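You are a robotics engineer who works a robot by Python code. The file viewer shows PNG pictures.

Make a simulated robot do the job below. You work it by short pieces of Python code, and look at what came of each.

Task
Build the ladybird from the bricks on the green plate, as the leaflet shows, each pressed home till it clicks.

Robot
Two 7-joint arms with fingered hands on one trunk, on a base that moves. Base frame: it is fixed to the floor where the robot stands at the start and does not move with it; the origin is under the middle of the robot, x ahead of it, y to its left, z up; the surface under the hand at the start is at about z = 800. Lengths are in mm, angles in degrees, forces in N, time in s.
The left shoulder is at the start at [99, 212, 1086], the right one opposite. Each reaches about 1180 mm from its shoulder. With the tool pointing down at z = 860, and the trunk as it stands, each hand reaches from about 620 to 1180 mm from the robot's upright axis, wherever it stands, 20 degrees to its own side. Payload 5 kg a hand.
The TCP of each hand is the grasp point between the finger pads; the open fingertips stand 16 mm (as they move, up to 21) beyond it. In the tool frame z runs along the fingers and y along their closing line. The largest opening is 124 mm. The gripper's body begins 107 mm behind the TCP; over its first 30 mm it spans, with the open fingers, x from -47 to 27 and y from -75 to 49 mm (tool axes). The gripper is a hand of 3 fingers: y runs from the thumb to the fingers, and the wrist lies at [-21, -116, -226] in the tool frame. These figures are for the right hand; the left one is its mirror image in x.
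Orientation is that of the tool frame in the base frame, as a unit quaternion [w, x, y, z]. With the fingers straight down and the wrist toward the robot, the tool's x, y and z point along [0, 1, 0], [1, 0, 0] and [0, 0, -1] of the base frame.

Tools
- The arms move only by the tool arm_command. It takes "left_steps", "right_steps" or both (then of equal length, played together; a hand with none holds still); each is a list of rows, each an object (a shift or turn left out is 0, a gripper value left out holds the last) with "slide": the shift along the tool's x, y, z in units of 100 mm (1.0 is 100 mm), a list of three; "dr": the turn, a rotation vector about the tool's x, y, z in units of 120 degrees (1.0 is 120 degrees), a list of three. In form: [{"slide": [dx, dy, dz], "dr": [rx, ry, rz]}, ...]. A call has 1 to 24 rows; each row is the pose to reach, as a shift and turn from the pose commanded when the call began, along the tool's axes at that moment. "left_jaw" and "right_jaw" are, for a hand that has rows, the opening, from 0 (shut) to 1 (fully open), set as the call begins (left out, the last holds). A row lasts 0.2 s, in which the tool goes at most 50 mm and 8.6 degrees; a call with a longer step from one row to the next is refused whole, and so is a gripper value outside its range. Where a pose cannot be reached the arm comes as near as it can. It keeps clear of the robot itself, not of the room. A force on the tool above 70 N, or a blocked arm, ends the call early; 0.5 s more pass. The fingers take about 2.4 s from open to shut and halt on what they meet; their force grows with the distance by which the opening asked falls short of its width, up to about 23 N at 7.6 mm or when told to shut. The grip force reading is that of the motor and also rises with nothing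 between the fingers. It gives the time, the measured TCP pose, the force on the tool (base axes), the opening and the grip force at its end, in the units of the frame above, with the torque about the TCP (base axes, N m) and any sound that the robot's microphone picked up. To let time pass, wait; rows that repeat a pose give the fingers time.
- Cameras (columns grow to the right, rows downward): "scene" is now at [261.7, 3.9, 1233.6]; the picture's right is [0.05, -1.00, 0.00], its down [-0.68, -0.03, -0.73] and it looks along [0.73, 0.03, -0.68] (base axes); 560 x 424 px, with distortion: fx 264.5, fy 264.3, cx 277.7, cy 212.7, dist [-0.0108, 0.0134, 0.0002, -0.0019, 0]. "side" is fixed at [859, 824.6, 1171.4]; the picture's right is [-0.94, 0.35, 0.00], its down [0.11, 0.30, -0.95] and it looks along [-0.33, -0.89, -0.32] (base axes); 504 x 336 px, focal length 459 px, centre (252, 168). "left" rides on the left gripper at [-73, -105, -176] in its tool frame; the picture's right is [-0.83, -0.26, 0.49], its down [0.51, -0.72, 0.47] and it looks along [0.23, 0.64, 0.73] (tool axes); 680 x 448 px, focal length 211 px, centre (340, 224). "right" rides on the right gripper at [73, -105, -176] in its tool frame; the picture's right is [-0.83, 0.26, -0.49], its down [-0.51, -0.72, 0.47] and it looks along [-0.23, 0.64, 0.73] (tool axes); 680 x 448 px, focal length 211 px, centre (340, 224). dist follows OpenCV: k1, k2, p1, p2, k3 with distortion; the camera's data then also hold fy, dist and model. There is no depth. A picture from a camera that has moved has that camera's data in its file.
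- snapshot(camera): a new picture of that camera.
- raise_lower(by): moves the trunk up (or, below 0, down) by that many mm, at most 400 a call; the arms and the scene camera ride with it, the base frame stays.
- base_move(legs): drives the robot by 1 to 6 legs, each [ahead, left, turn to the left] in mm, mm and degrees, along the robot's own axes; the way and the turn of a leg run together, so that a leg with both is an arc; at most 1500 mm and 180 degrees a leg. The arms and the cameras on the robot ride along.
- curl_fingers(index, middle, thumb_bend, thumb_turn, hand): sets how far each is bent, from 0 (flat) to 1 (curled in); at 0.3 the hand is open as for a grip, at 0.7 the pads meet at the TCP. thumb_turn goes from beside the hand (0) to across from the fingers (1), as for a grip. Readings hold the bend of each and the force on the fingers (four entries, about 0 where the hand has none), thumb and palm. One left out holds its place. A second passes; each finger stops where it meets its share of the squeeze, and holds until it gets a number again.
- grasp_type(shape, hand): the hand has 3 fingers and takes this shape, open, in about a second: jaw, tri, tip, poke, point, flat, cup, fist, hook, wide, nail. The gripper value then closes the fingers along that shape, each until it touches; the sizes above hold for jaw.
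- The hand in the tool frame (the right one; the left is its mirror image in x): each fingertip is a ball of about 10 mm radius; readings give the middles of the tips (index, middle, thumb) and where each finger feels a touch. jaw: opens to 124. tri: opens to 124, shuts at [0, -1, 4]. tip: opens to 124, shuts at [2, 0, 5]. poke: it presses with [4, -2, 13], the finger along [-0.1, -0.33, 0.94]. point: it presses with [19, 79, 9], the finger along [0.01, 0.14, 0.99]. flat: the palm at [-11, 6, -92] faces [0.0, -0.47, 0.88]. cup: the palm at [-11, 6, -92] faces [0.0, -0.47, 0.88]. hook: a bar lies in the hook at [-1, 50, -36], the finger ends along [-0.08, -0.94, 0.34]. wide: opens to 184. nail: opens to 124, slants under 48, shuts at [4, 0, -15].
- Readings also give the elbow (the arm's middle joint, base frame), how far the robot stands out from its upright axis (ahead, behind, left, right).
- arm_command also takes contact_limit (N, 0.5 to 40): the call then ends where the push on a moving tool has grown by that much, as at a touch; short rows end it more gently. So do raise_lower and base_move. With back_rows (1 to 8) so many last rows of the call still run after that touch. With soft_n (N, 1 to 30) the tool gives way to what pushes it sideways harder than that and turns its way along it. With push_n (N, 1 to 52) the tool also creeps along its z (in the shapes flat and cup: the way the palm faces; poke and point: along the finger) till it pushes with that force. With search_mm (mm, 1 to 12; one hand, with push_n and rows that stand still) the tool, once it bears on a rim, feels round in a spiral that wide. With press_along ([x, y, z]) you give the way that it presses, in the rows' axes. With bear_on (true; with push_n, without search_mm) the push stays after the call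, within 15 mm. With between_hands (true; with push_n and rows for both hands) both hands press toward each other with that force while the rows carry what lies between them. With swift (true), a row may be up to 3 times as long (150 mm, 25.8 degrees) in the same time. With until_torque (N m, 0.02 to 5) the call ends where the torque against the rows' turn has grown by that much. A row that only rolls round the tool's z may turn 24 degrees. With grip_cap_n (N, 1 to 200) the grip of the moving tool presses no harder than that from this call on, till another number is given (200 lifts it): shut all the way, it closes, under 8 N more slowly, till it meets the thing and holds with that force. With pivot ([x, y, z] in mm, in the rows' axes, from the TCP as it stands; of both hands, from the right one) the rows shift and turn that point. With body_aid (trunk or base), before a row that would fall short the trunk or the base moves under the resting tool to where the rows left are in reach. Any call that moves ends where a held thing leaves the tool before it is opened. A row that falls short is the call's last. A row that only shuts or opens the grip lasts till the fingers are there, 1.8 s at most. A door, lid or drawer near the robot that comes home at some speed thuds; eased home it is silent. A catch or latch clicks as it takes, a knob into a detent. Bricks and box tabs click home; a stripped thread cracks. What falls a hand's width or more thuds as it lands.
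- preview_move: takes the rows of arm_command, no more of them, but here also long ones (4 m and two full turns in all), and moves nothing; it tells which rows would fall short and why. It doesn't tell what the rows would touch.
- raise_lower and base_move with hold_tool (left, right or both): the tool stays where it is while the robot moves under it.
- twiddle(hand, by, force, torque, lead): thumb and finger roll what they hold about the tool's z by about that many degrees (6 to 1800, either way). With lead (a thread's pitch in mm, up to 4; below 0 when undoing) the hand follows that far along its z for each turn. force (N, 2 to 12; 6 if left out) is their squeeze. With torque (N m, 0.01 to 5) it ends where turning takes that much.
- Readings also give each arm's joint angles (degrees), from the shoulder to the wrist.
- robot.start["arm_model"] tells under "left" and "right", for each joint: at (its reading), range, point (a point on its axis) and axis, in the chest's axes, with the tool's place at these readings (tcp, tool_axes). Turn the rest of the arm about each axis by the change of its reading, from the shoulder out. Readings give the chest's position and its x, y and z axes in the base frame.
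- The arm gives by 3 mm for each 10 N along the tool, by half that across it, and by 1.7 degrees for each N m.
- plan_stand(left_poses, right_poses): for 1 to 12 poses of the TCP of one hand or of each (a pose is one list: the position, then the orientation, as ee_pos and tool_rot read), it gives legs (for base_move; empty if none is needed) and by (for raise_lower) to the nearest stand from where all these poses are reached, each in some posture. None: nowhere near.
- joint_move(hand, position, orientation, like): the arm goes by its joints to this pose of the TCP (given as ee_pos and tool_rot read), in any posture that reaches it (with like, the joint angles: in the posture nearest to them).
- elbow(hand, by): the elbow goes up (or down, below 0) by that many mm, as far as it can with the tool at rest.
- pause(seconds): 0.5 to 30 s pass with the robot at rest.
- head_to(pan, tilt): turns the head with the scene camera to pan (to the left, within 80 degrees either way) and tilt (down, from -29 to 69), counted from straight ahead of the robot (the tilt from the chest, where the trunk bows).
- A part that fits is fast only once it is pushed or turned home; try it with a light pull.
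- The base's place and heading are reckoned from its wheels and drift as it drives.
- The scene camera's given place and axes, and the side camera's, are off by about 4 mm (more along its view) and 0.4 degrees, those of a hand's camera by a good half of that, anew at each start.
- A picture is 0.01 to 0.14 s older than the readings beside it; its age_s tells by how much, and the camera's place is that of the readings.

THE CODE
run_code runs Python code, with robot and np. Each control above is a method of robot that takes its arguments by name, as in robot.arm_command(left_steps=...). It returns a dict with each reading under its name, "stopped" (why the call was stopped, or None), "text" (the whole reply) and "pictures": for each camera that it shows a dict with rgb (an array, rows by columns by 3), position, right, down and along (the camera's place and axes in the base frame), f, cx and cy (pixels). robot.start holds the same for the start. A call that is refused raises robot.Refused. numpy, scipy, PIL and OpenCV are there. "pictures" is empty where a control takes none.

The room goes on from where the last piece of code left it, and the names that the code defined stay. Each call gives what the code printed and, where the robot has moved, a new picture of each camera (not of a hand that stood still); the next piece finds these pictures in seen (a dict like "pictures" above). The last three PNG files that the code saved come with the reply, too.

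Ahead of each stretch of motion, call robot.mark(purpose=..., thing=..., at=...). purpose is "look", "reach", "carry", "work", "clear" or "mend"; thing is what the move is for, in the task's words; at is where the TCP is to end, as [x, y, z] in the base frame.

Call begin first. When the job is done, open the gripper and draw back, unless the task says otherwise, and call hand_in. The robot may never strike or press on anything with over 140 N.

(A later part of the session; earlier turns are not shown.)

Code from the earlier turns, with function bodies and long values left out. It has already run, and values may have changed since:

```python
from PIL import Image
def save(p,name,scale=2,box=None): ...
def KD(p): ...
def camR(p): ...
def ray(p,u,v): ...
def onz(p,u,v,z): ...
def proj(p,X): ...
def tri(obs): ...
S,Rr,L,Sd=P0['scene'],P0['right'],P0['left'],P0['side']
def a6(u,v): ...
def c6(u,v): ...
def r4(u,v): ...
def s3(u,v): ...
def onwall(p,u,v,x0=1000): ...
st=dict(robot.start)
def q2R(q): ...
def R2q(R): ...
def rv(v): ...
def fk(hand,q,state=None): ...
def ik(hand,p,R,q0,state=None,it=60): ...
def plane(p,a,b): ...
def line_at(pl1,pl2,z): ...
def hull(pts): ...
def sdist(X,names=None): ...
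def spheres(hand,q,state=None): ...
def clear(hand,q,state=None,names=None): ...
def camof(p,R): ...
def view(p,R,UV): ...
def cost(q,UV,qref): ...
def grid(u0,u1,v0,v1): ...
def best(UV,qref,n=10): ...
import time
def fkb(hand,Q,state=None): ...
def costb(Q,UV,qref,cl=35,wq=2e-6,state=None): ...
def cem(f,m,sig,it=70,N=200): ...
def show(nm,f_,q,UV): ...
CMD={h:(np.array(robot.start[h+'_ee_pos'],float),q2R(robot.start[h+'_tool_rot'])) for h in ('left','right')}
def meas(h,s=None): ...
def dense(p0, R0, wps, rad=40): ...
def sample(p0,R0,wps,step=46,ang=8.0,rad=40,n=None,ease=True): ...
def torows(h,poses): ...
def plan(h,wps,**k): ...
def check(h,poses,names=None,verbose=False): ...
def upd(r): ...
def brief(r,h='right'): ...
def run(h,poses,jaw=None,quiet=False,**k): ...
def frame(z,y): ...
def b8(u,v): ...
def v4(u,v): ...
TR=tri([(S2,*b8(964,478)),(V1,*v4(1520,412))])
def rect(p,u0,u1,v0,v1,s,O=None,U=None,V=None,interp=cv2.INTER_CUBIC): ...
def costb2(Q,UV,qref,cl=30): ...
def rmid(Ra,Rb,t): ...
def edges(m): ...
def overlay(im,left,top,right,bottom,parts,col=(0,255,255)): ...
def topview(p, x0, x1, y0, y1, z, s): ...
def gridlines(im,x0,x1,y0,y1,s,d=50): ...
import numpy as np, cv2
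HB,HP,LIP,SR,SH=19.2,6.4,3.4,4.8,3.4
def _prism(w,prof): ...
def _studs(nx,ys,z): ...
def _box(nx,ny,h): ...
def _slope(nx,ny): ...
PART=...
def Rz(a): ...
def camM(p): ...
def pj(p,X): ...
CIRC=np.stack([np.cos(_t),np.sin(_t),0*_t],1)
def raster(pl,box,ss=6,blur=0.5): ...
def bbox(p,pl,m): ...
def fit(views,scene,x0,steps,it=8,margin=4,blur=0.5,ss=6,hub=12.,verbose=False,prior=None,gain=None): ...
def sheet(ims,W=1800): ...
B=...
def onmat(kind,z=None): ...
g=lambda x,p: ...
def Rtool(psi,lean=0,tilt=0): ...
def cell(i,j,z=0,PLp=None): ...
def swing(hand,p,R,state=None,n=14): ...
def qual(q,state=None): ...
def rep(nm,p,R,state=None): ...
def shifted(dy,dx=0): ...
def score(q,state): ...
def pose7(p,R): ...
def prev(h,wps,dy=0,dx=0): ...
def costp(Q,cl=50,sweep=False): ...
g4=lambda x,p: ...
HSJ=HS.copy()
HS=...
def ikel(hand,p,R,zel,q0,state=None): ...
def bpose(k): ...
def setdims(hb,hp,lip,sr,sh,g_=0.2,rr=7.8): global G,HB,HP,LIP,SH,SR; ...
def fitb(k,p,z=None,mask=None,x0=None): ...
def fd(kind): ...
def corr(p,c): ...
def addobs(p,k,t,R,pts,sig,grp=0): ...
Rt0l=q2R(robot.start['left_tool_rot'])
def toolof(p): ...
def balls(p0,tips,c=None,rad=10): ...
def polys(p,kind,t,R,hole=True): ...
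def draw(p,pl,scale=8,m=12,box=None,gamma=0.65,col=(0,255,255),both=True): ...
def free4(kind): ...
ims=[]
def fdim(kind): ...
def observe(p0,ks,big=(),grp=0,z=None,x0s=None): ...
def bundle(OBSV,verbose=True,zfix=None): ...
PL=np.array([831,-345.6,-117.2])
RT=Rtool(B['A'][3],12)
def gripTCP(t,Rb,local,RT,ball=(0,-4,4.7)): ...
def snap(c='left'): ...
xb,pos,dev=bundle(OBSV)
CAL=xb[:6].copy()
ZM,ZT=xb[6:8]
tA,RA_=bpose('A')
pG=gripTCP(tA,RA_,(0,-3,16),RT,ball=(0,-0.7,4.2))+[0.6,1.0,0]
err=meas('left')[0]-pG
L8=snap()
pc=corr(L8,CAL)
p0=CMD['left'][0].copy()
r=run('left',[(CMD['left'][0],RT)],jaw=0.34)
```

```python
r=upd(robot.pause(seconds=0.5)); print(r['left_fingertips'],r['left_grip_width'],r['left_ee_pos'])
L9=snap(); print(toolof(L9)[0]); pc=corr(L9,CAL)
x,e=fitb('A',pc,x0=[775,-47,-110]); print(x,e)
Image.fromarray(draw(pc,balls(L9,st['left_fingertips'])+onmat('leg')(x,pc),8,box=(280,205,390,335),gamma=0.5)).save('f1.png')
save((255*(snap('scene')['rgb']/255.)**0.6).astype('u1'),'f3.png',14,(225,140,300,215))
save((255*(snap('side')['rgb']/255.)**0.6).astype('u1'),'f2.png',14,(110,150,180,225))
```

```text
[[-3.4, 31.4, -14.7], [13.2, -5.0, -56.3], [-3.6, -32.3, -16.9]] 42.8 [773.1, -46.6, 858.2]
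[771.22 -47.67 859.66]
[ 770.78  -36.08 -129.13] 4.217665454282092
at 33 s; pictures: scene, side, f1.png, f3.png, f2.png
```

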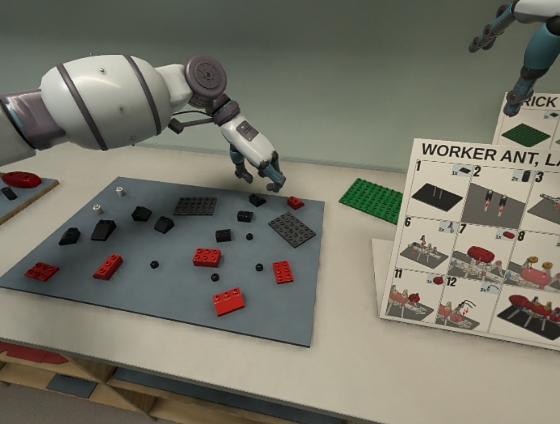

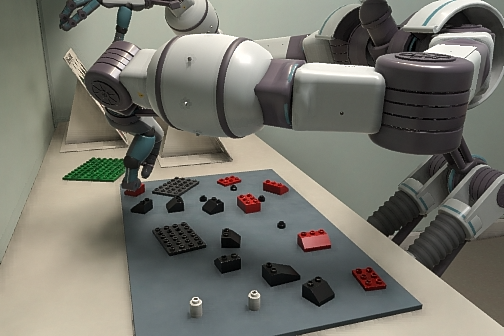

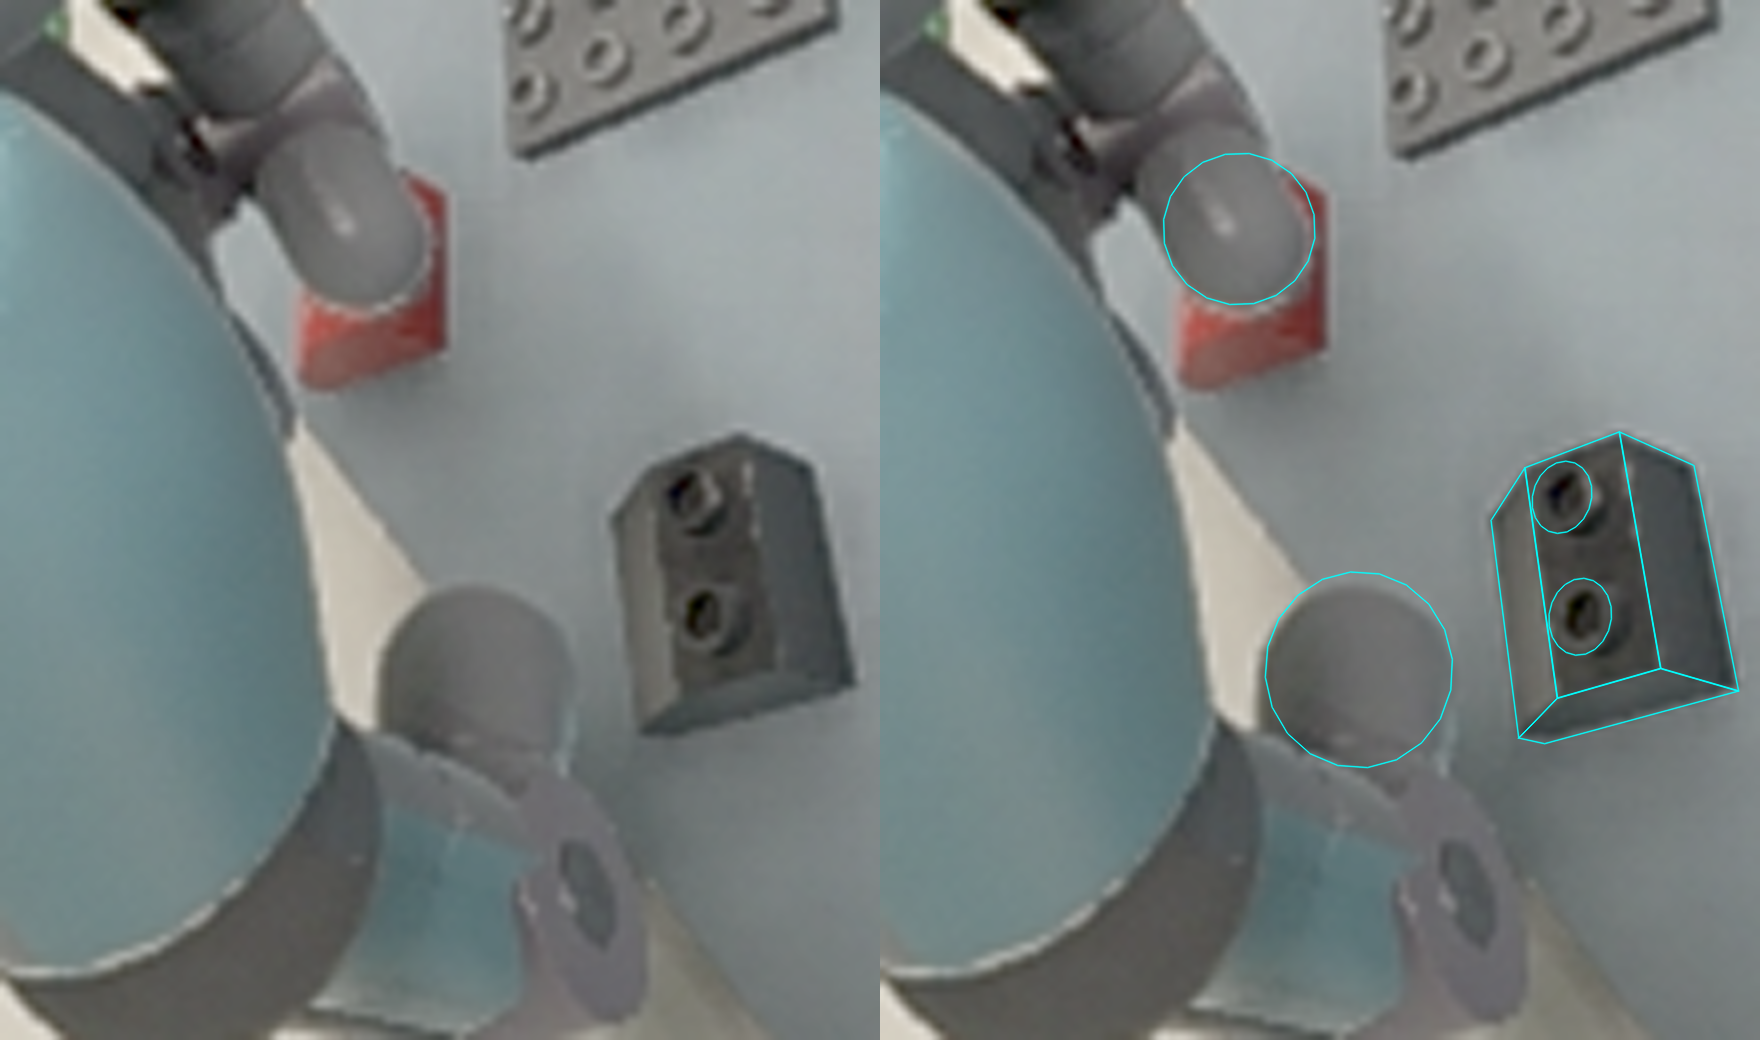

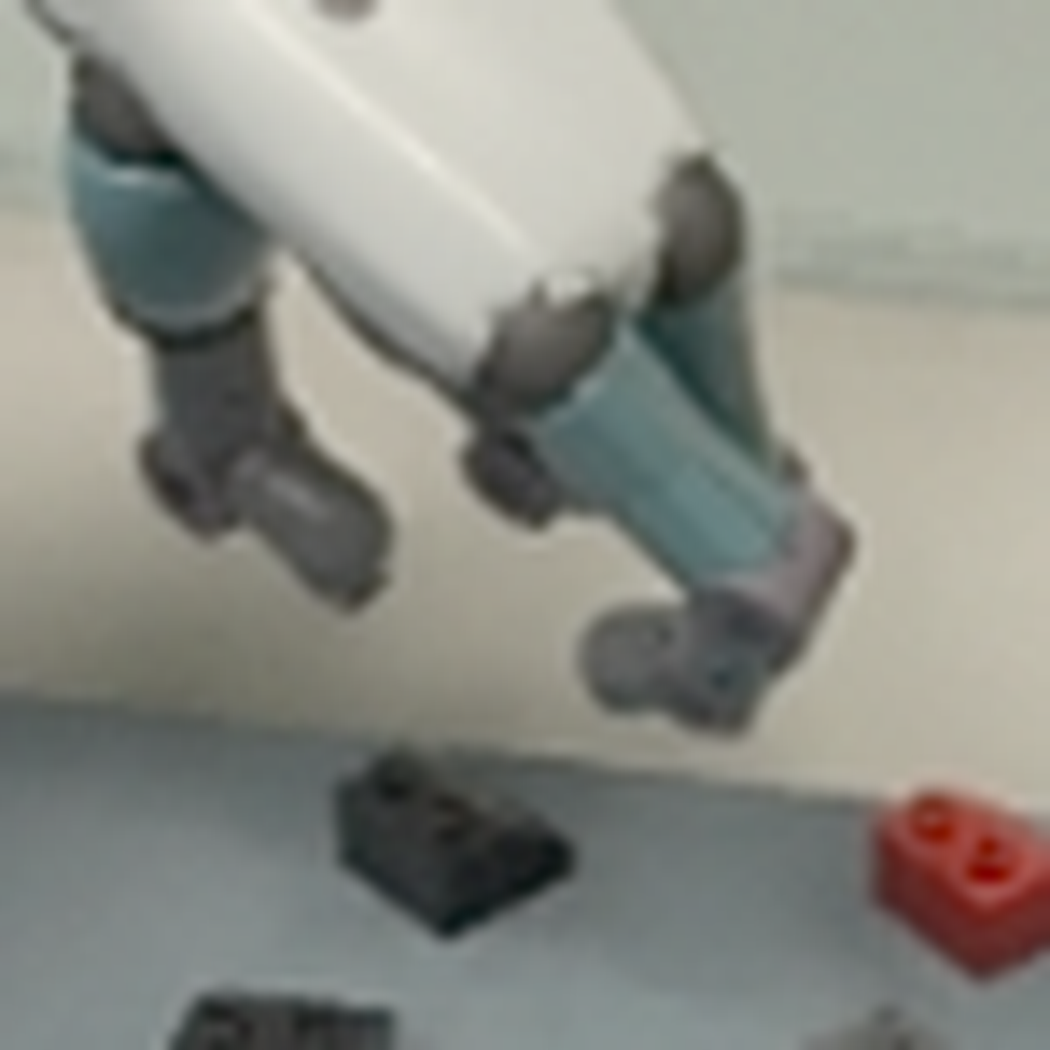

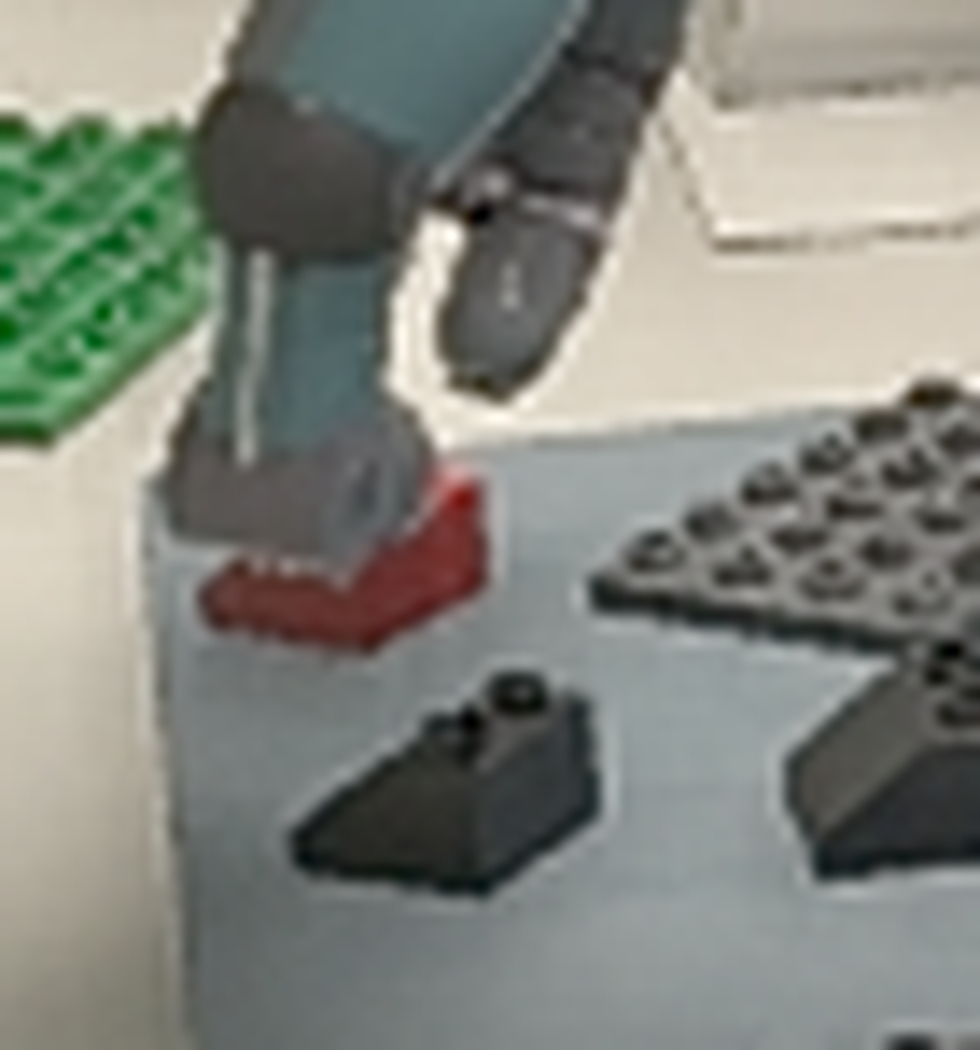

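```python
CAMPL=np.array([-73,-104.6,-175.8])
CAMRL=np.array(camM(L)@Rt0l)
def withpose(p,t,R):
    q={k:v for k,v in p.items() if k!='_R'}; Rc=CAMRL@R.T
    q['position']=t+R@CAMPL; q['right'],q['down'],q['along']=Rc; q['_R']=Rc; q['tool']=(t,R); return q
def look(loaded=False):
    # still picture; the hand's pose is blended from the reading, the command and the picture's own data
    p=snap('left'); tp,Rp=toolof(p); tm,Rm=meas('left'); tc,Rc=CMD['left']
    if loaded or np.linalg.norm(tm-tc)>3: t=0.75*tm+0.25*tp
    elif np.linalg.norm(tm-tc)>1.0: t=0.55*tc+0.2*tm+0.25*tp
    else: t=0.4*tc+0.45*tm+0.15*tp
    q=withpose(p,t,rmid(Rm,Rp,0.5)); q['tips']=st['left_fingertips']; return q
L9b=look(); x,e=fitb('A',corr(L9b,CAL),x0=[770.8,-36,-129]); print(x,e,L9b['tool'][0])
for k in ('B','C','brick'): print(k,fitb(k,corr(L9b,CAL))[0],np.round(B[k][1:],2))
B['A'][1:]=list(x); tA,RA_=bpose('A'); RT=Rtool(x[2],12)
ZTOUCH=824.4
pG=gripTCP(tA,RA_,(0,-6,15.5),RT,ball=(-0.7,-1.2,4.5)); pG[2]=ZTOUCH+3.5; print(pG)
robot.mark(purpose='mend',thing='black slope brick (leg 1)',at=pG.tolist())
r=upd(robot.grasp_type(shape='tip',hand='left'))
r=run('left',plan('left',[(pG+[0,0,20],RT,8),(pG,RT)],step=6,ang=4,n=9),jaw=0.40); print(r['left_fingertips'])
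```

```text
[ 771.63  -35.35 -129.3 ] 4.475667056769039 [773.15 -46.74 858.55]
B [708.7  -18.11 -92.52] [709.3  -18.7  -91.36]
C [639.97  15.76 -73.4 ] [640.8   15.11 -73.66]
brick [569.93  28.68 -87.56] [570.76  27.81 -87.4 ]
[766.03 -32.32 827.9 ]
t 36.6 left p [766.9 -33.2 827.5] err [ 0.87 -0.88 -0.4 ] rot err [-0.2  -0.23  0.17] F [0.4, -0.8, 0.4] M [0.03, 0.05, -0.01] w 49.4 g 0.0 
   q [120.6, 43.6, -85.3, 86.5, 122.9, -78.4, -94.1] elb [470.2, 348.1, 1050.1] stopped None ["left joints allow a turn about the tool's z of: [100.0, -230.0]"]
[[-0.7, 34.0, 5.4], [12.0, -3.9, -56.9], [-0.1, -35.9, 4.5]]
at 37 s; pictures: scene, left, side
```

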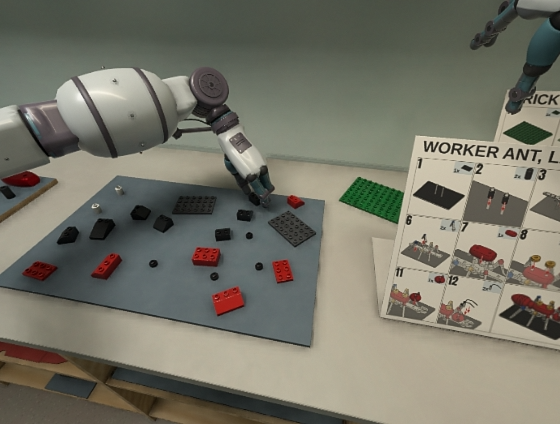

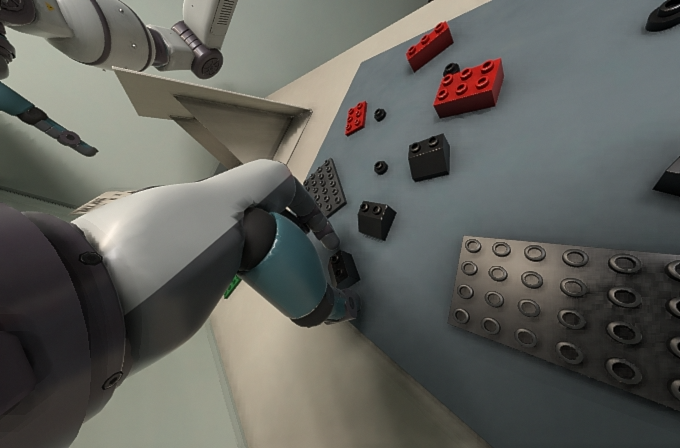

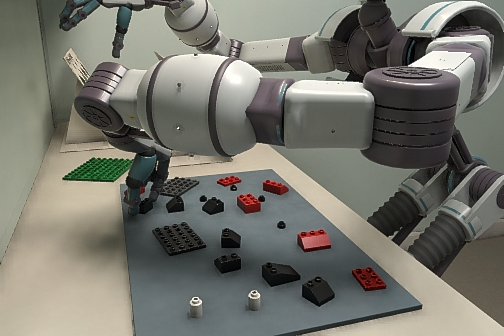

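```python
def hand(r=None):
    r=r or st; print('  tips',r['left_fingertips'][0],r['left_fingertips'][2],'touch',r.get('left_touch'),'ff',r['left_finger forces'],'meanF',r.get('left_mean force'))
r=run('left',[(CMD['left'][0],RT)],jaw=0,grip_cap_n=6); hand(r)
```

```text
t 38.1 left p [765.1 -32.  829.3] err [-0.93  0.32  1.4 ] rot err [-0.2  -0.23  0.17] F [-1.3, 0.0, 3.0] M [-0.06, 0.02, -0.02] w 12.0 g 5.9 
   q [120.7, 43.7, -85.3, 86.5, 123.0, -78.5, -94.1] elb [469.9, 347.9, 1051.5] stopped None ["left joints allow a turn about the tool's z of: [100.0, -230.0]"]
  tips [-2.2, 17.0, 6.7] [0.4, -24.9, 5.2] touch None ff [0.1, 0.0, 0.1, 0.0, 0.0, 0.1] meanF [-0.28, 0.04, 1.72]
at 38 s; pictures: scene, left, side
```

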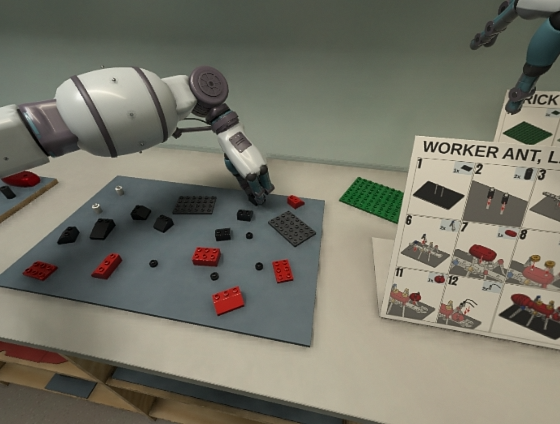

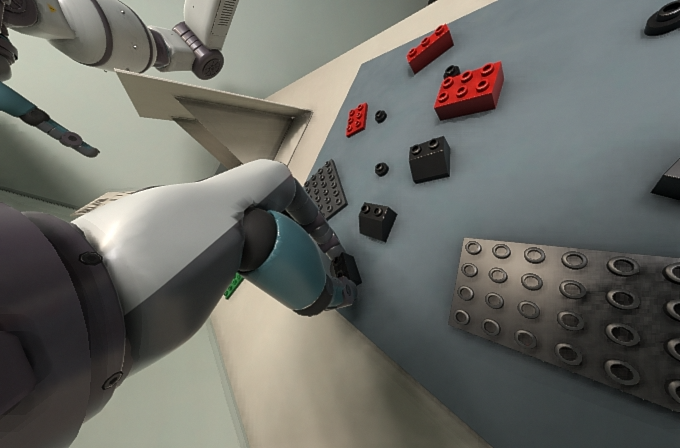

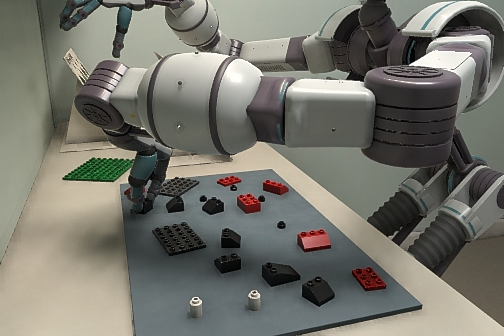

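```python
r=upd(robot.pause(seconds=0.5)); brief(r,'left'); hand(r)
L10=look(True); pc=corr(L10,CAL)
def balls(p0,tips=None,c=None,rad=(9.5,10.4)):
    t,R=p0['tool']; p=corr(p0,CAL if c is None else c); out=[]; tips=tips or p0['tips']
    for tip,ra in zip((tips[0],tips[2]),rad):
        X=t+R@np.array(tip); d=X-p['position']; d/=np.linalg.norm(d); a=np.cross(d,[0,0,1.]); a/=np.linalg.norm(a); b=np.cross(d,a)
        out.append((20,pj(p,X+ra*(CIRC[:,:1]*a+CIRC[:,1:2]*b))))
    return out
Image.fromarray(draw(pc,balls(L10)+onmat('leg')(B['A'][1:],pc),9,box=(300,215,385,325),gamma=0.5)).save('f1.png')
def gam(p,g=0.6): return (255*(p['rgb']/255.)**g).astype('u1')
save(gam(snap('scene')),'f3.png',14,(225,155,295,220))
save(gam(snap('side')),'f2.png',14,(110,160,180,225))
```

```text
t 38.6 left p [765.8 -32.5 827.2] err [-0.23 -0.18 -0.7 ] rot err [-0.2  -0.23  0.17] F [-0.2, 0.1, 1.6] M [0.01, 0.04, -0.01] w 12.8 g 6.2 
   q [120.7, 43.6, -85.3, 86.5, 123.0, -78.4, -94.1] elb [471.9, 349.0, 1050.4] stopped None []
  tips [-2.8, 15.1, 6.4] [0.4, -24.9, 5.2] touch [[-3.0, 12.5, 6.4], None, [-0.3, -19.7, 5.1]] ff [7.6, 0.0, 0.0, 0.0, 7.5, 0.0] meanF [-0.41, -0.2, 2.23]
at 39 s; pictures: scene, side, f1.png, f3.png, f2.png
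```

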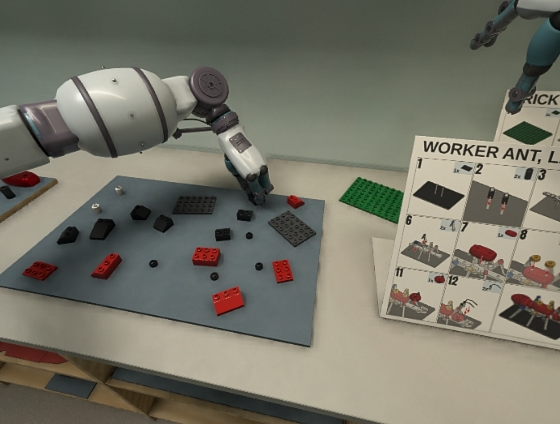

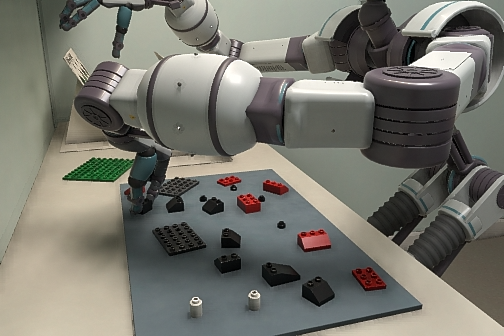

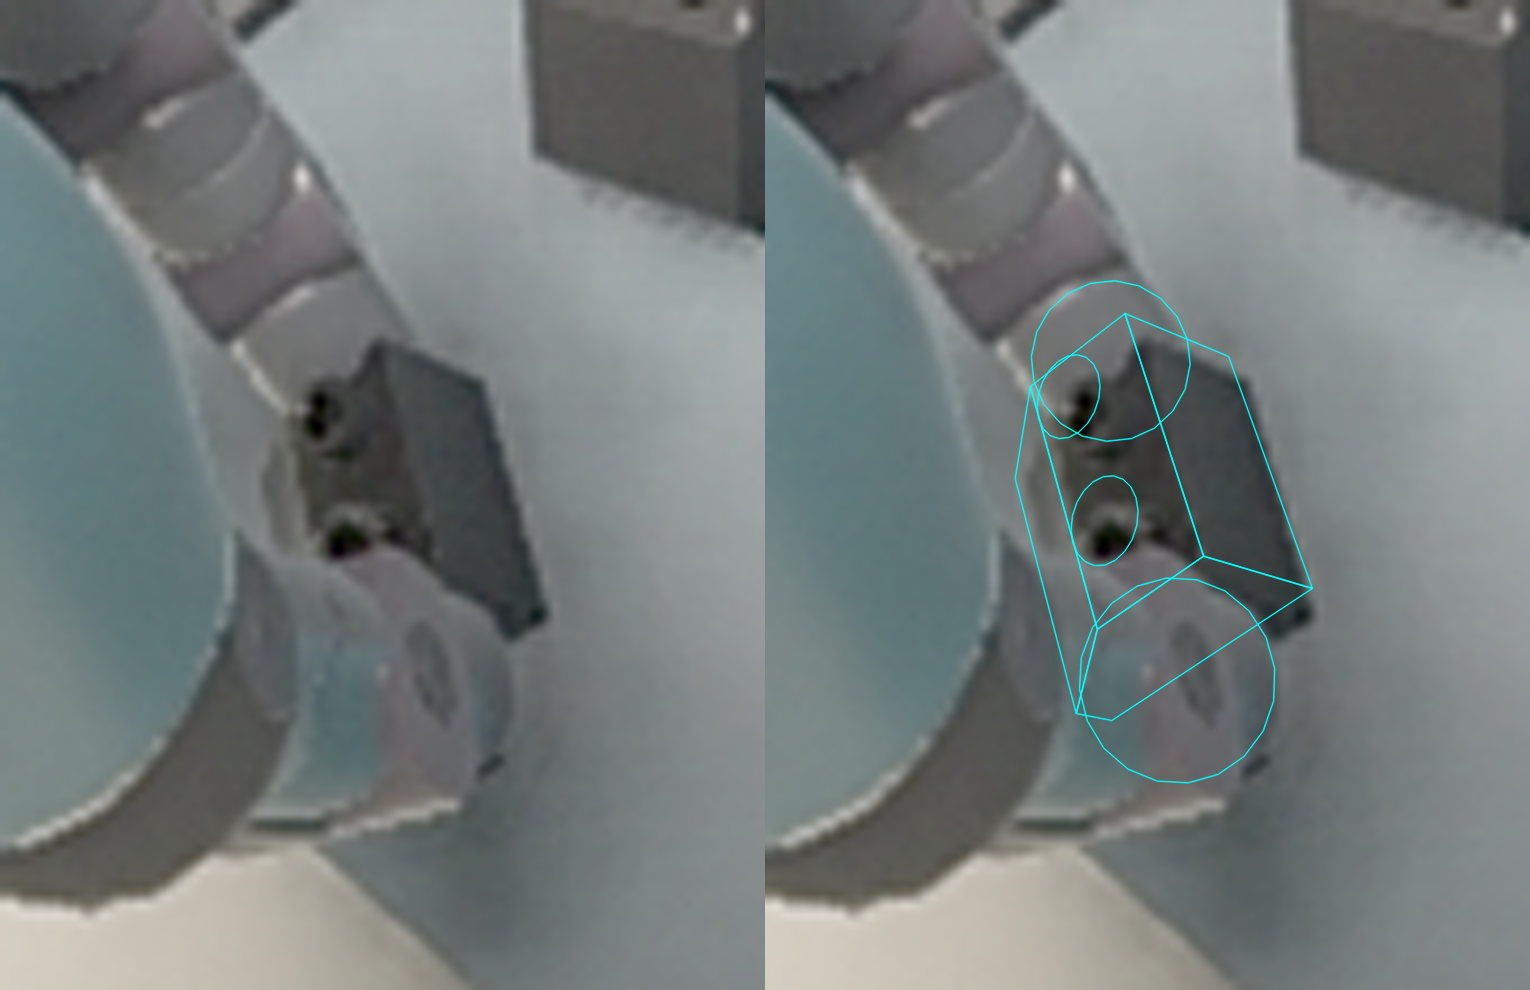

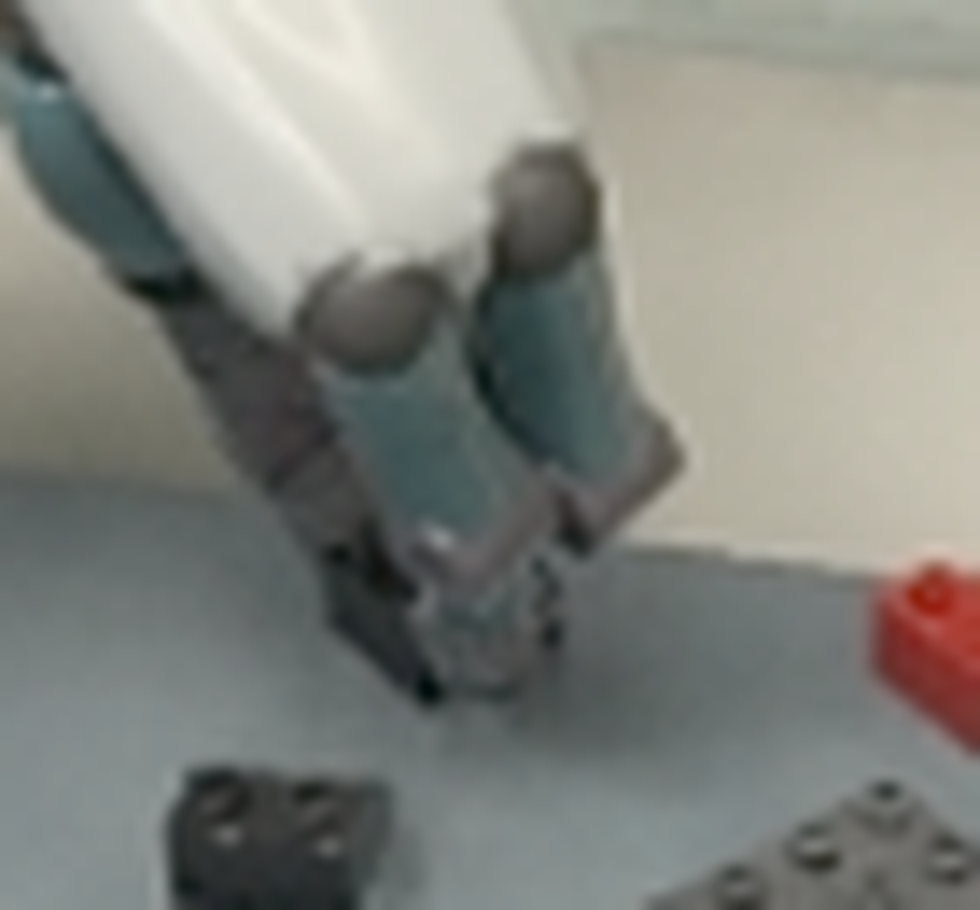

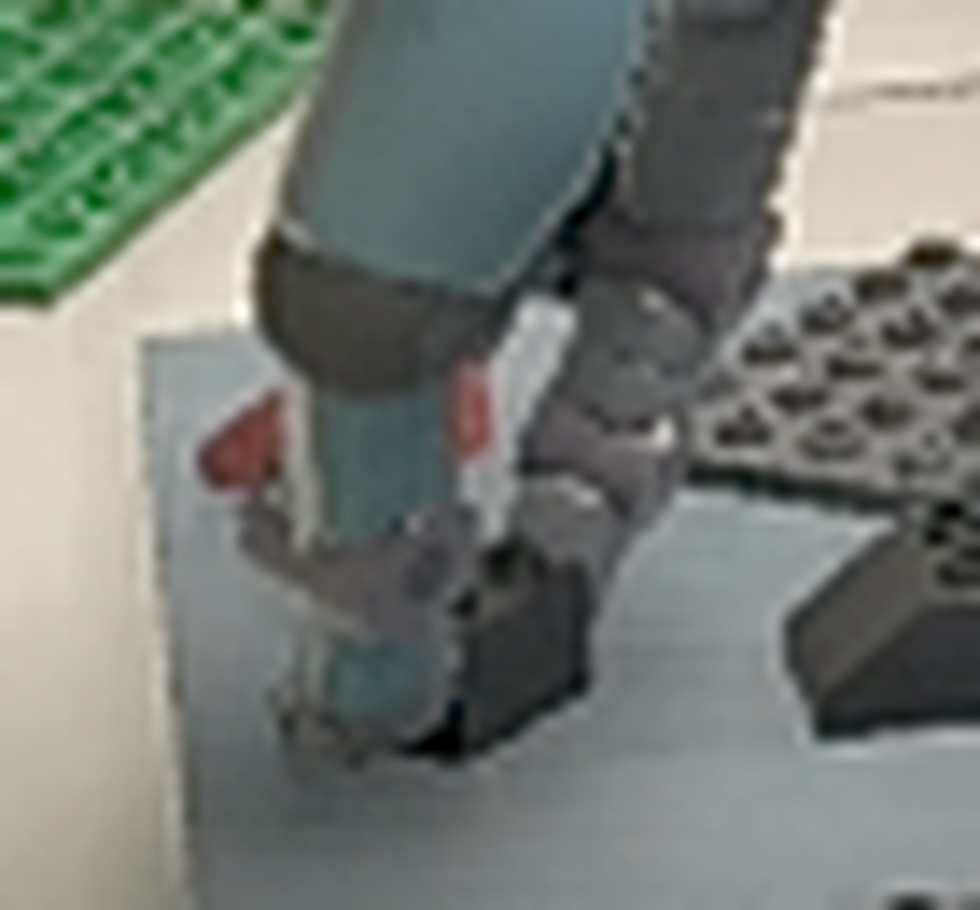

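```python
robot.mark(purpose='carry',thing='black slope brick (leg 1)',at=[float(v) for v in cell(8,6.6,20)])
p0=CMD['left'][0].copy()
r=run('left',[(p0+[0,0,z],RT) for z in (4,12,22,32,40,44)]); hand(r)
```

```text
t 40.2 left p [765.1 -32.5 871.1] err [-0.93 -0.18 -0.8 ] rot err [-0.2  -0.23  0.17] F [-0.8, -0.3, 0.5] M [-0.02, 0.01, 0.0] w 13.3 g 6.5 
   q [123.0, 43.7, -84.1, 86.6, 124.1, -80.9, -92.2] elb [470.6, 348.4, 1070.1] stopped None ["left joints allow a turn about the tool's z of: [100.0, -230.0]"]
  tips [-2.4, 16.3, 6.3] [1.2, -25.1, 3.6] touch [[-2.1, 11.9, 5.8], None, [0.3, -19.1, 5.0]] ff [9.0, 0.0, 0.1, 0.1, 9.0, 0.0] meanF None
at 40 s; pictures: scene, left, side
```

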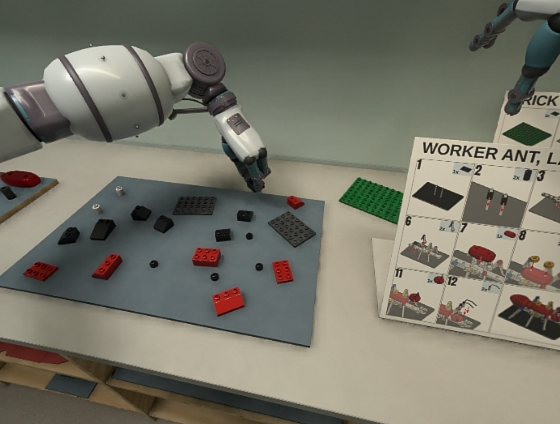

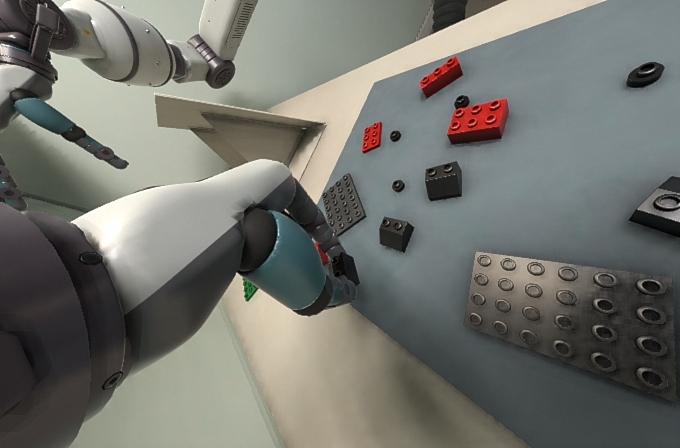

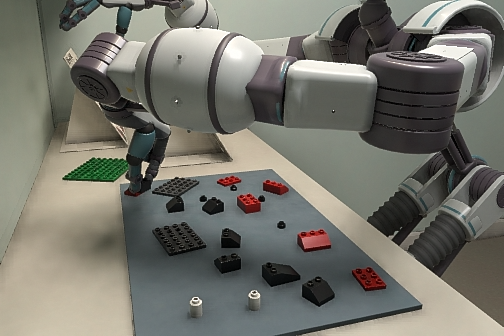

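```python
def capsule_mask(p,segs):
    m=np.ones(p['rgb'].shape[:2],'u1')
    for a,b,ra in segs:
        pts=[]
        for X in (a,b):
            d=X-p['position']; d/=np.linalg.norm(d); u=np.cross(d,[0,0,1.]); u/=np.linalg.norm(u); v=np.cross(d,u)
            pts.append(pj(p,X+ra*(CIRC[:,:1]*u+CIRC[:,1:2]*v)))
        cv2.fillConvexPoly(m,np.round((cv2.convexHull(np.vstack(pts).astype('f4'))[:,0]-.5)*16).astype(np.int32),0,cv2.LINE_8,4)
    return m.astype('f4')
def fingersegs(t,R,tips,which='both',grow=0):
    ti,tt=np.array(tips[0]),np.array(tips[2]); W=lambda v:t+R@np.array(v,float); s=[]
    if which in('both','thumb'):
        k=tt+[0,-11,-24]
        s+=[(W(tt),W(k),12+grow),(W(k+[-7,0,0]),W(k+[7,0,0]),11+grow),(W(k),W((0,-48,-55)),15+grow),(W((0,-44,-55)),W((0,-35,-100)),23+grow)]
    if which in('both','index'):
        k=ti+[0,8,-20]; k2=ti+[-2,22,-42]
        s+=[(W(ti),W(k),10.5+grow),(W(k),W(k2),12.5+grow),(W(k2),W((-8,25,-85)),15+grow)]
    return s
def heldfit(kind,p0,tb,Rb,prior=(2,2,1,4,4,5),extra=None):
    # tb,Rb: first guess of the part in the base frame
    p=corr(p0,CAL); t,R=p0['tool']; ti=np.array(p0['tips'][0])
    mk=capsule_mask(p,fingersegs(t,R,p0['tips'],'thumb')+[(t+R@(ti+[0,1,-3]),t+R@(ti+[0,4,-10]),8.)]); c=np.array([0,0,PART[kind]['h']*0.75])
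    def pose(x):
        Rn=Rb@rv(np.radians(x[3:6])); return tb+Rb@(x[:3]+c)-Rn@c,Rn
    f=lambda x,p: polys(p,kind,*pose(x))
    x,e,s_=fit([(p,mk)],f,np.zeros(6),[.5,.5,.5,1.2,1.2,1.2],blur=1.2,it=8,prior=prior,margin=3,hub=20)
    tb,Rb=pose(x); x1=x
    x,e,s_=fit([(p,mk)],f,np.zeros(6),[.3,.3,.3,.8,.8,.8],it=10,prior=np.array(prior)*0.6,margin=2)
    im=draw(p,f(x,p),8,10,gamma=0.5); a,b,c_,d=bbox(p,f(x,p),10); mm=cv2.resize(mk[b:d,a:c_],None,fx=8,fy=8,interpolation=cv2.INTER_NEAREST); im[:,mm.shape[1]:][mm==0]//=2
    print('held fit',x1+x,'+-',s_,'rms',round(e,1)); return (*pose(x),im)
L11=look(); t,R=L11['tool']
tb=tA+[0,0,44]+R@np.array([0,-2.4,0]); tb,Rb,im=heldfit('leg',L11,tb,RA_); Image.fromarray(im).save('f1.png')
HELD=(R.T@(tb-t),R.T@Rb); print(HELD)
```

```text
held fit [ 1.18  0.55 -0.39  1.91  3.07 -3.64] +- [0.26 0.22 0.34 0.39 0.37 0.28] rms 4.3
(array([ 3.1 , -3.43, 20.83]), array([[-0.08,  0.98,  0.18],
       [ 1.  ,  0.07,  0.05],
       [ 0.04,  0.18, -0.98]]))
at 40 s; pictures: f1.png
```

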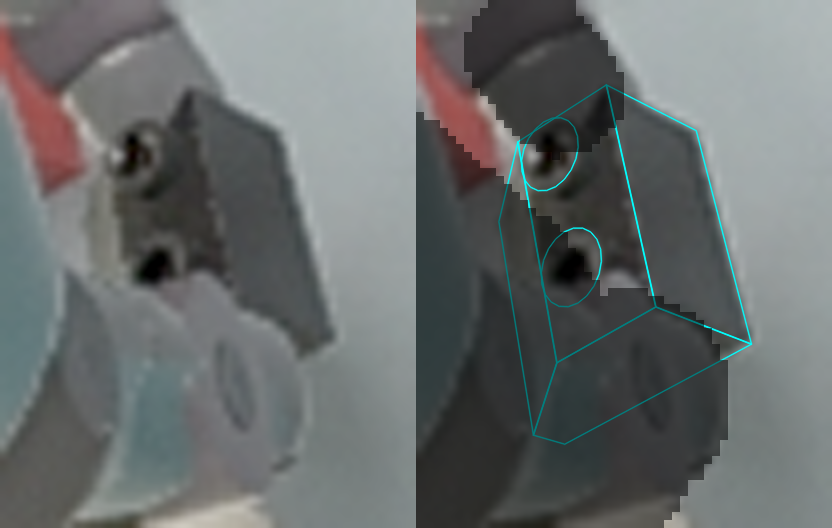

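```python
def tool_for(tb,Rb,held): R=Rb@held[1].T; return tb-R@held[0],R
def yawonly(Rb_target,held,lean,tilt=0,psi0=None):
    # tool heading for which the held part's x axis points as the target's does
    psi=psi0
    for _ in range(3):
        Rb=Rtool(psi,lean,tilt)@held[1]; psi-=np.degrees(np.arctan2(*(Rb_target.T@Rb[:,0])[[1,0]]))
    return Rtool(psi,lean,tilt),psi
def rightclear(q):
    Cl,rl,_,_=spheres('left',q); global HS; hs=HS; HS=HSJ; Cr,rr_,_,_=spheres('right',st['right_joint angles']); HS=hs
    return (np.linalg.norm(Cl[:,None]-Cr[None],axis=-1)-rl[:,None]-rr_[None]).min()
def checkL(ps,names=('ant','wall','lb','shelf','bracket2')):
    q=np.array(st['left_joint angles']); worst={}; rc=1e9; ez=1e9; emax=0
    for p,R in ps:
        q,e=ik('left',p,R,q); emax=max(emax,e); rc=min(rc,rightclear(q)); ez=min(ez,fk('left',q)[2][3][2])
        for k,v in clear('left',q,None,names).items(): worst[k]=min(worst.get(k,(1e9,)),v)
    print(len(ps),'rows',worst,'right arm',round(rc),'elbow z',round(ez),'q',q.round(0),'ikerr',round(emax,1))
    return min(min(v[0] for v in worst.values()),rc)
TGT=(cell(8,7,0),Rz(PL[2])); RT2,psi=yawonly(TGT[1],HELD,12,0,-117); pT=TGT[0]-RT2@HELD[0]; print(pT,psi)
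ps=plan('left',[(pT+[-8,45,48],RT2,35),(pT+[0,0,15],RT2)],step=42,n=13)
assert checkL(ps)>25
r=run('left',ps); hand(r)
```

```text
[ 843.63 -410.46  827.12] -113.36911717318964
13 rows {'ant': (69, 5), 'lb': (77, 5), 'wall': (58, 10), 'shelf': (199, 14), 'bracket2': (87, 10)} right arm 97 elbow z 1070 q [124.   4. -89.  58. 116. -63. -70.] ikerr 0.3
t 43.3 left p [ 844.  -409.7  842.6] err [0.37 0.76 0.48] rot err [ 0.01 -0.2  -0.3 ] F [-0.7, 0.1, -1.0] M [0.04, 0.0, 0.03] w 13.3 g 6.1 
   q [124.2, 4.3, -89.2, 58.3, 117.1, -62.9, -70.6] elb [580.2, 43.8, 1073.0] stopped None ["left joints allow a turn about the tool's z of: [50.0, -40.0]"]
  tips [-2.4, 16.3, 6.3] [1.2, -25.1, 3.6] touch [[-1.9, 12.0, 6.4], None, [0.2, -19.2, 4.0]] ff [9.1, 0.0, 0.0, 0.1, 9.0, 0.0] meanF None
at 43 s; pictures: scene, left, side
```

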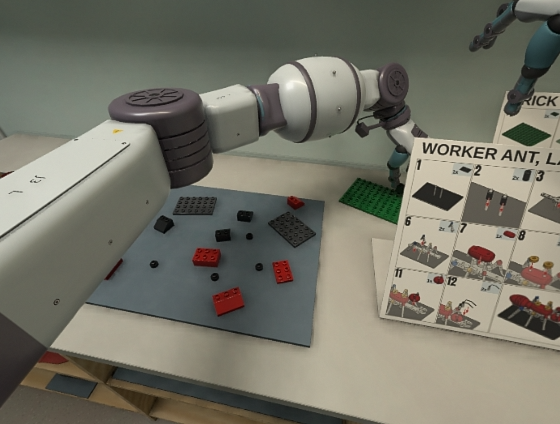

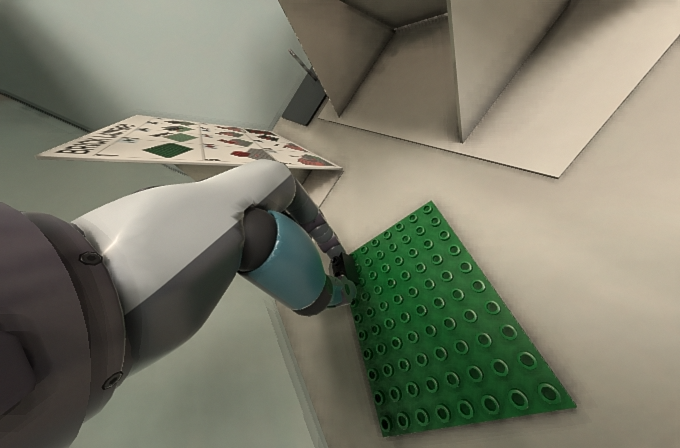

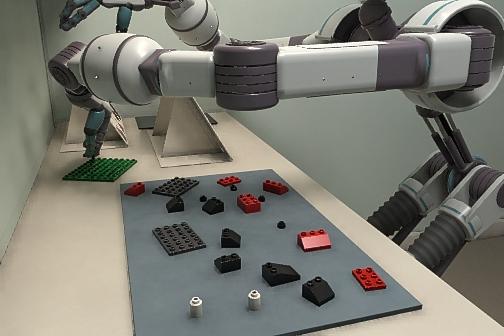

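```python
def raster(pl,box,ss=6,blur=0.5):
    x0,y0,x1,y1=box; W_,H_=x1-x0,y1-y0; lab=np.zeros((H_*ss,W_*ss),np.uint8); keys={}
    for k,uv in pl:
        i=keys.setdefault(k,len(keys)+1)
        cv2.fillConvexPoly(lab,np.round(((np.clip(uv,-1500,1500)-[x0,y0])*ss-.5)*16).astype(np.int32),i,cv2.LINE_8,4)
    key=(W_,H_,ss)
    if key not in _IDX:
        if len(_IDX)>20: _IDX.clear()
        _IDX[key]=((np.arange(H_*ss)//ss)[:,None]*W_+(np.arange(W_*ss)//ss)[None]).astype(np.int32)
    n=len(keys)+1; c=np.bincount((lab.astype(np.int32)*(W_*H_)+_IDX[key]).ravel(),minlength=n*W_*H_).reshape(n,H_,W_).astype('f4')/(ss*ss)
    return {k:(cv2.GaussianBlur(c[i],(0,0),blur) if blur else c[i]) for k,i in keys.items()}
_IDX={}
KID={k:i+1 for i,k in enumerate(['green','leg','grey','brick','side','head','tail','top','eye','spot'])}
BUILT=[]   # (kind,t,R) in the plate's frame: origin under the plate's middle
def slot(i,j,z,yaw=0): return np.array([i*16-80,j*16-64,HP+z]),Rz(yaw)
def asm(p,T,parts=None,held=None):
    t,R=T; o=R.T@(p['position']-t); parts=BUILT if parts is None else parts
    items=[('green',np.zeros(3),np.eye(3))]+sorted(parts,key=lambda b:(round(b[1][2]/3),-np.linalg.norm(b[1][:2]-o[:2])))
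    out=[]
    for kind,tb,Rb in items:
        off=100*KID[kind]+(2000 if kind in('leg','side') and Rb[0,0]<0 else 0)
        out+=[(off+k,uv) for k,uv in polys(p,kind,t+R@tb,R@Rb)]
    return out
def sil(p,kind,t,R,grow=3):
    m=np.zeros(p['rgb'].shape[:2],'u1'); uv=np.vstack([u for k,u in polys(p,kind,t,R)])
    cv2.fillConvexPoly(m,np.round(cv2.convexHull(uv.astype('f4'))[:,0]-.5).astype(np.int32),1)
    return 1-cv2.dilate(m,np.ones((2*grow+1,2*grow+1),'u1')).astype('f4')
def locate(p,T,mask,coarse=True,tilt=0.3,zs=1.5):
    def mk(T): return lambda x:(T[0]+x[:3],rv(np.radians(x[3:6]))@T[1])
    if coarse:
        m=mk(T); x,e,s_=fit([(p,mask)],lambda x,p:asm(p,m(np.r_[x[:2],0,0,0,x[2]])),np.zeros(3),[.8,.8,.5],blur=1.6,it=6,ss=3,hub=25,margin=5); T=m(np.r_[x[:2],0,0,0,x[2]])
    m=mk(T); x,e,s_=fit([(p,mask)],lambda x,p:asm(p,m(x)),np.zeros(6),[.35,.35,.35,.3,.3,.25],it=6,ss=4,margin=3,prior=[3,3,zs,tilt,tilt,2]); T=m(x)
    print('   plate',T[0],'yaw %.2f'%np.degrees(np.arctan2(T[1][1,0],T[1][0,0])),'tilt',np.degrees(T[1][:2,2]),'rms %.1f'%e)
    return T
def inplate(p,T):   # the same picture, its camera given in the plate's frame
    q={k:v for k,v in p.items() if k!='_R'}; R=camM(p)@T[1]; q['position']=T[1].T@(p['position']-T[0]); q['right'],q['down'],q['along']=R; q['_R']=R; return q
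def fingersegs(t,R,tips,which='both',grow=0):
    ti,tt=np.array(tips[0]),np.array(tips[2]); W=lambda v:t+R@np.array(v,float); s=[]
    if which in('both','thumb'):
        k=tt+[0,-9,-24]
        s+=[(W(tt),W(k),11.5+grow),(W(k+[-6,0,0]),W(k+[7,0,0]),11.5+grow),(W(k),W((0,-46,-55)),14+grow),(W((0,-44,-58)),W((0,-35,-100)),21+grow)]
    if which in('both','index'):
        k=ti+[0,8,-20]; k2=ti+[-2,22,-42]
        s+=[(W(ti),W(k),10.5+grow),(W(k),W(k2),12.5+grow),(W(k2),W((-8,25,-85)),15+grow)]
    if which=='both': s+=[(W((14,42,-50)),W((12,-4,-56)),15+grow),(W((14,42,-50)),W((14,25,-90)),15+grow),(W((0,15,-95)),W((10,-60,-190)),42+grow)]
    return s
L12=look(); R12=snap('right'); t,R=L12['tool']; pL=corr(L12,CAL)
tb,Rb=t+R@HELD[0],R@HELD[1]
TP=(np.array([PL[0],PL[1],ZT]),Rz(PL[2])); t0=time.time()
mL=capsule_mask(pL,fingersegs(t,R,L12['tips'],grow=3))*sil(pL,'leg',tb,Rb,4); TL=locate(pL,TP,mL)
mR=capsule_mask(R12,fingersegs(t,R,L12['tips'],grow=6))*sil(R12,'leg',tb,Rb,6); TR=locate(R12,(np.array([831.4,-348.6,800.3]),Rz(-117.45)),mR); print(time.time()-t0)
def tolocal(T,t,R): return T[1].T@(t-T[0]),T[1].T@R
qL,qR=inplate(pL,TL),inplate(R12,TR); tl,Rl=tolocal(TL,t,R); tbl,Rbl=tolocal(TL,tb,Rb); print(tbl-slot(8,7,0)[0])
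def shade(im,m,box,s):
    a,b,c,d=box; mm=cv2.resize(m[b:d,a:c],None,fx=s,fy=s,interpolation=cv2.INTER_NEAREST); v=im[:,-mm.shape[1]:]; e=cv2.morphologyEx(mm,cv2.MORPH_GRADIENT,np.ones((2,2)))>0; v[e]=(255,255,0); return im
I3=(np.zeros(3),np.eye(3)); ims=[]
for q,s_ in ((qL,8),(qR,10)):
    pl=polys(q,'leg',tbl,Rbl); box=bbox(q,pl,26 if q is qL else 30)
    ims.append(shade(draw(q,asm(q,I3)+pl,s_,box=box,gamma=0.5),capsule_mask(q,fingersegs(tl,Rl,L12['tips'],'thumb' if q is qL else 'both')),box,s_))
Image.fromarray(sheet(ims)).save('f1.png'); save(gam(R12,0.7),'f2.png',4,(0,150,330,448))
```

```text
Traceback (most recent call last):
  File "code54", line 51, in <module>
    mL=capsule_mask(pL,fingersegs(t,R,L12['tips'],grow=3))*sil(pL,'leg',tb,Rb,4); TL=locate(pL,TP,mL)
                                                                                     ~~~~~~^^^^^^^^^^
  File "code54", line 32, in locate
    m=mk(T); x,e,s_=fit([(p,mask)],lambda x,p:asm(p,m(np.r_[x[:2],0,0,0,x[2]])),np.zeros(3),[.8,.8,.5],blur=1.6,it=6,ss=3,hub=25,margin=5); T=m(np.r_[x[:2],0,0,0,x[2]])
                    ~~~^^^^^^^^^^^^^^^^^^^^^^^^^^^^^^^^^^^^^^^^^^^^^^^^^^^^^^^^^^^^^^^^^^^^^^^^^^^^^^^^^^^^^^^^^^^^^^^^^^^^^^^^^^^^^^^^^^^
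ValueError: need at least one array to concatenate
at 43 s; pictures: none, as the robot has not moved
```

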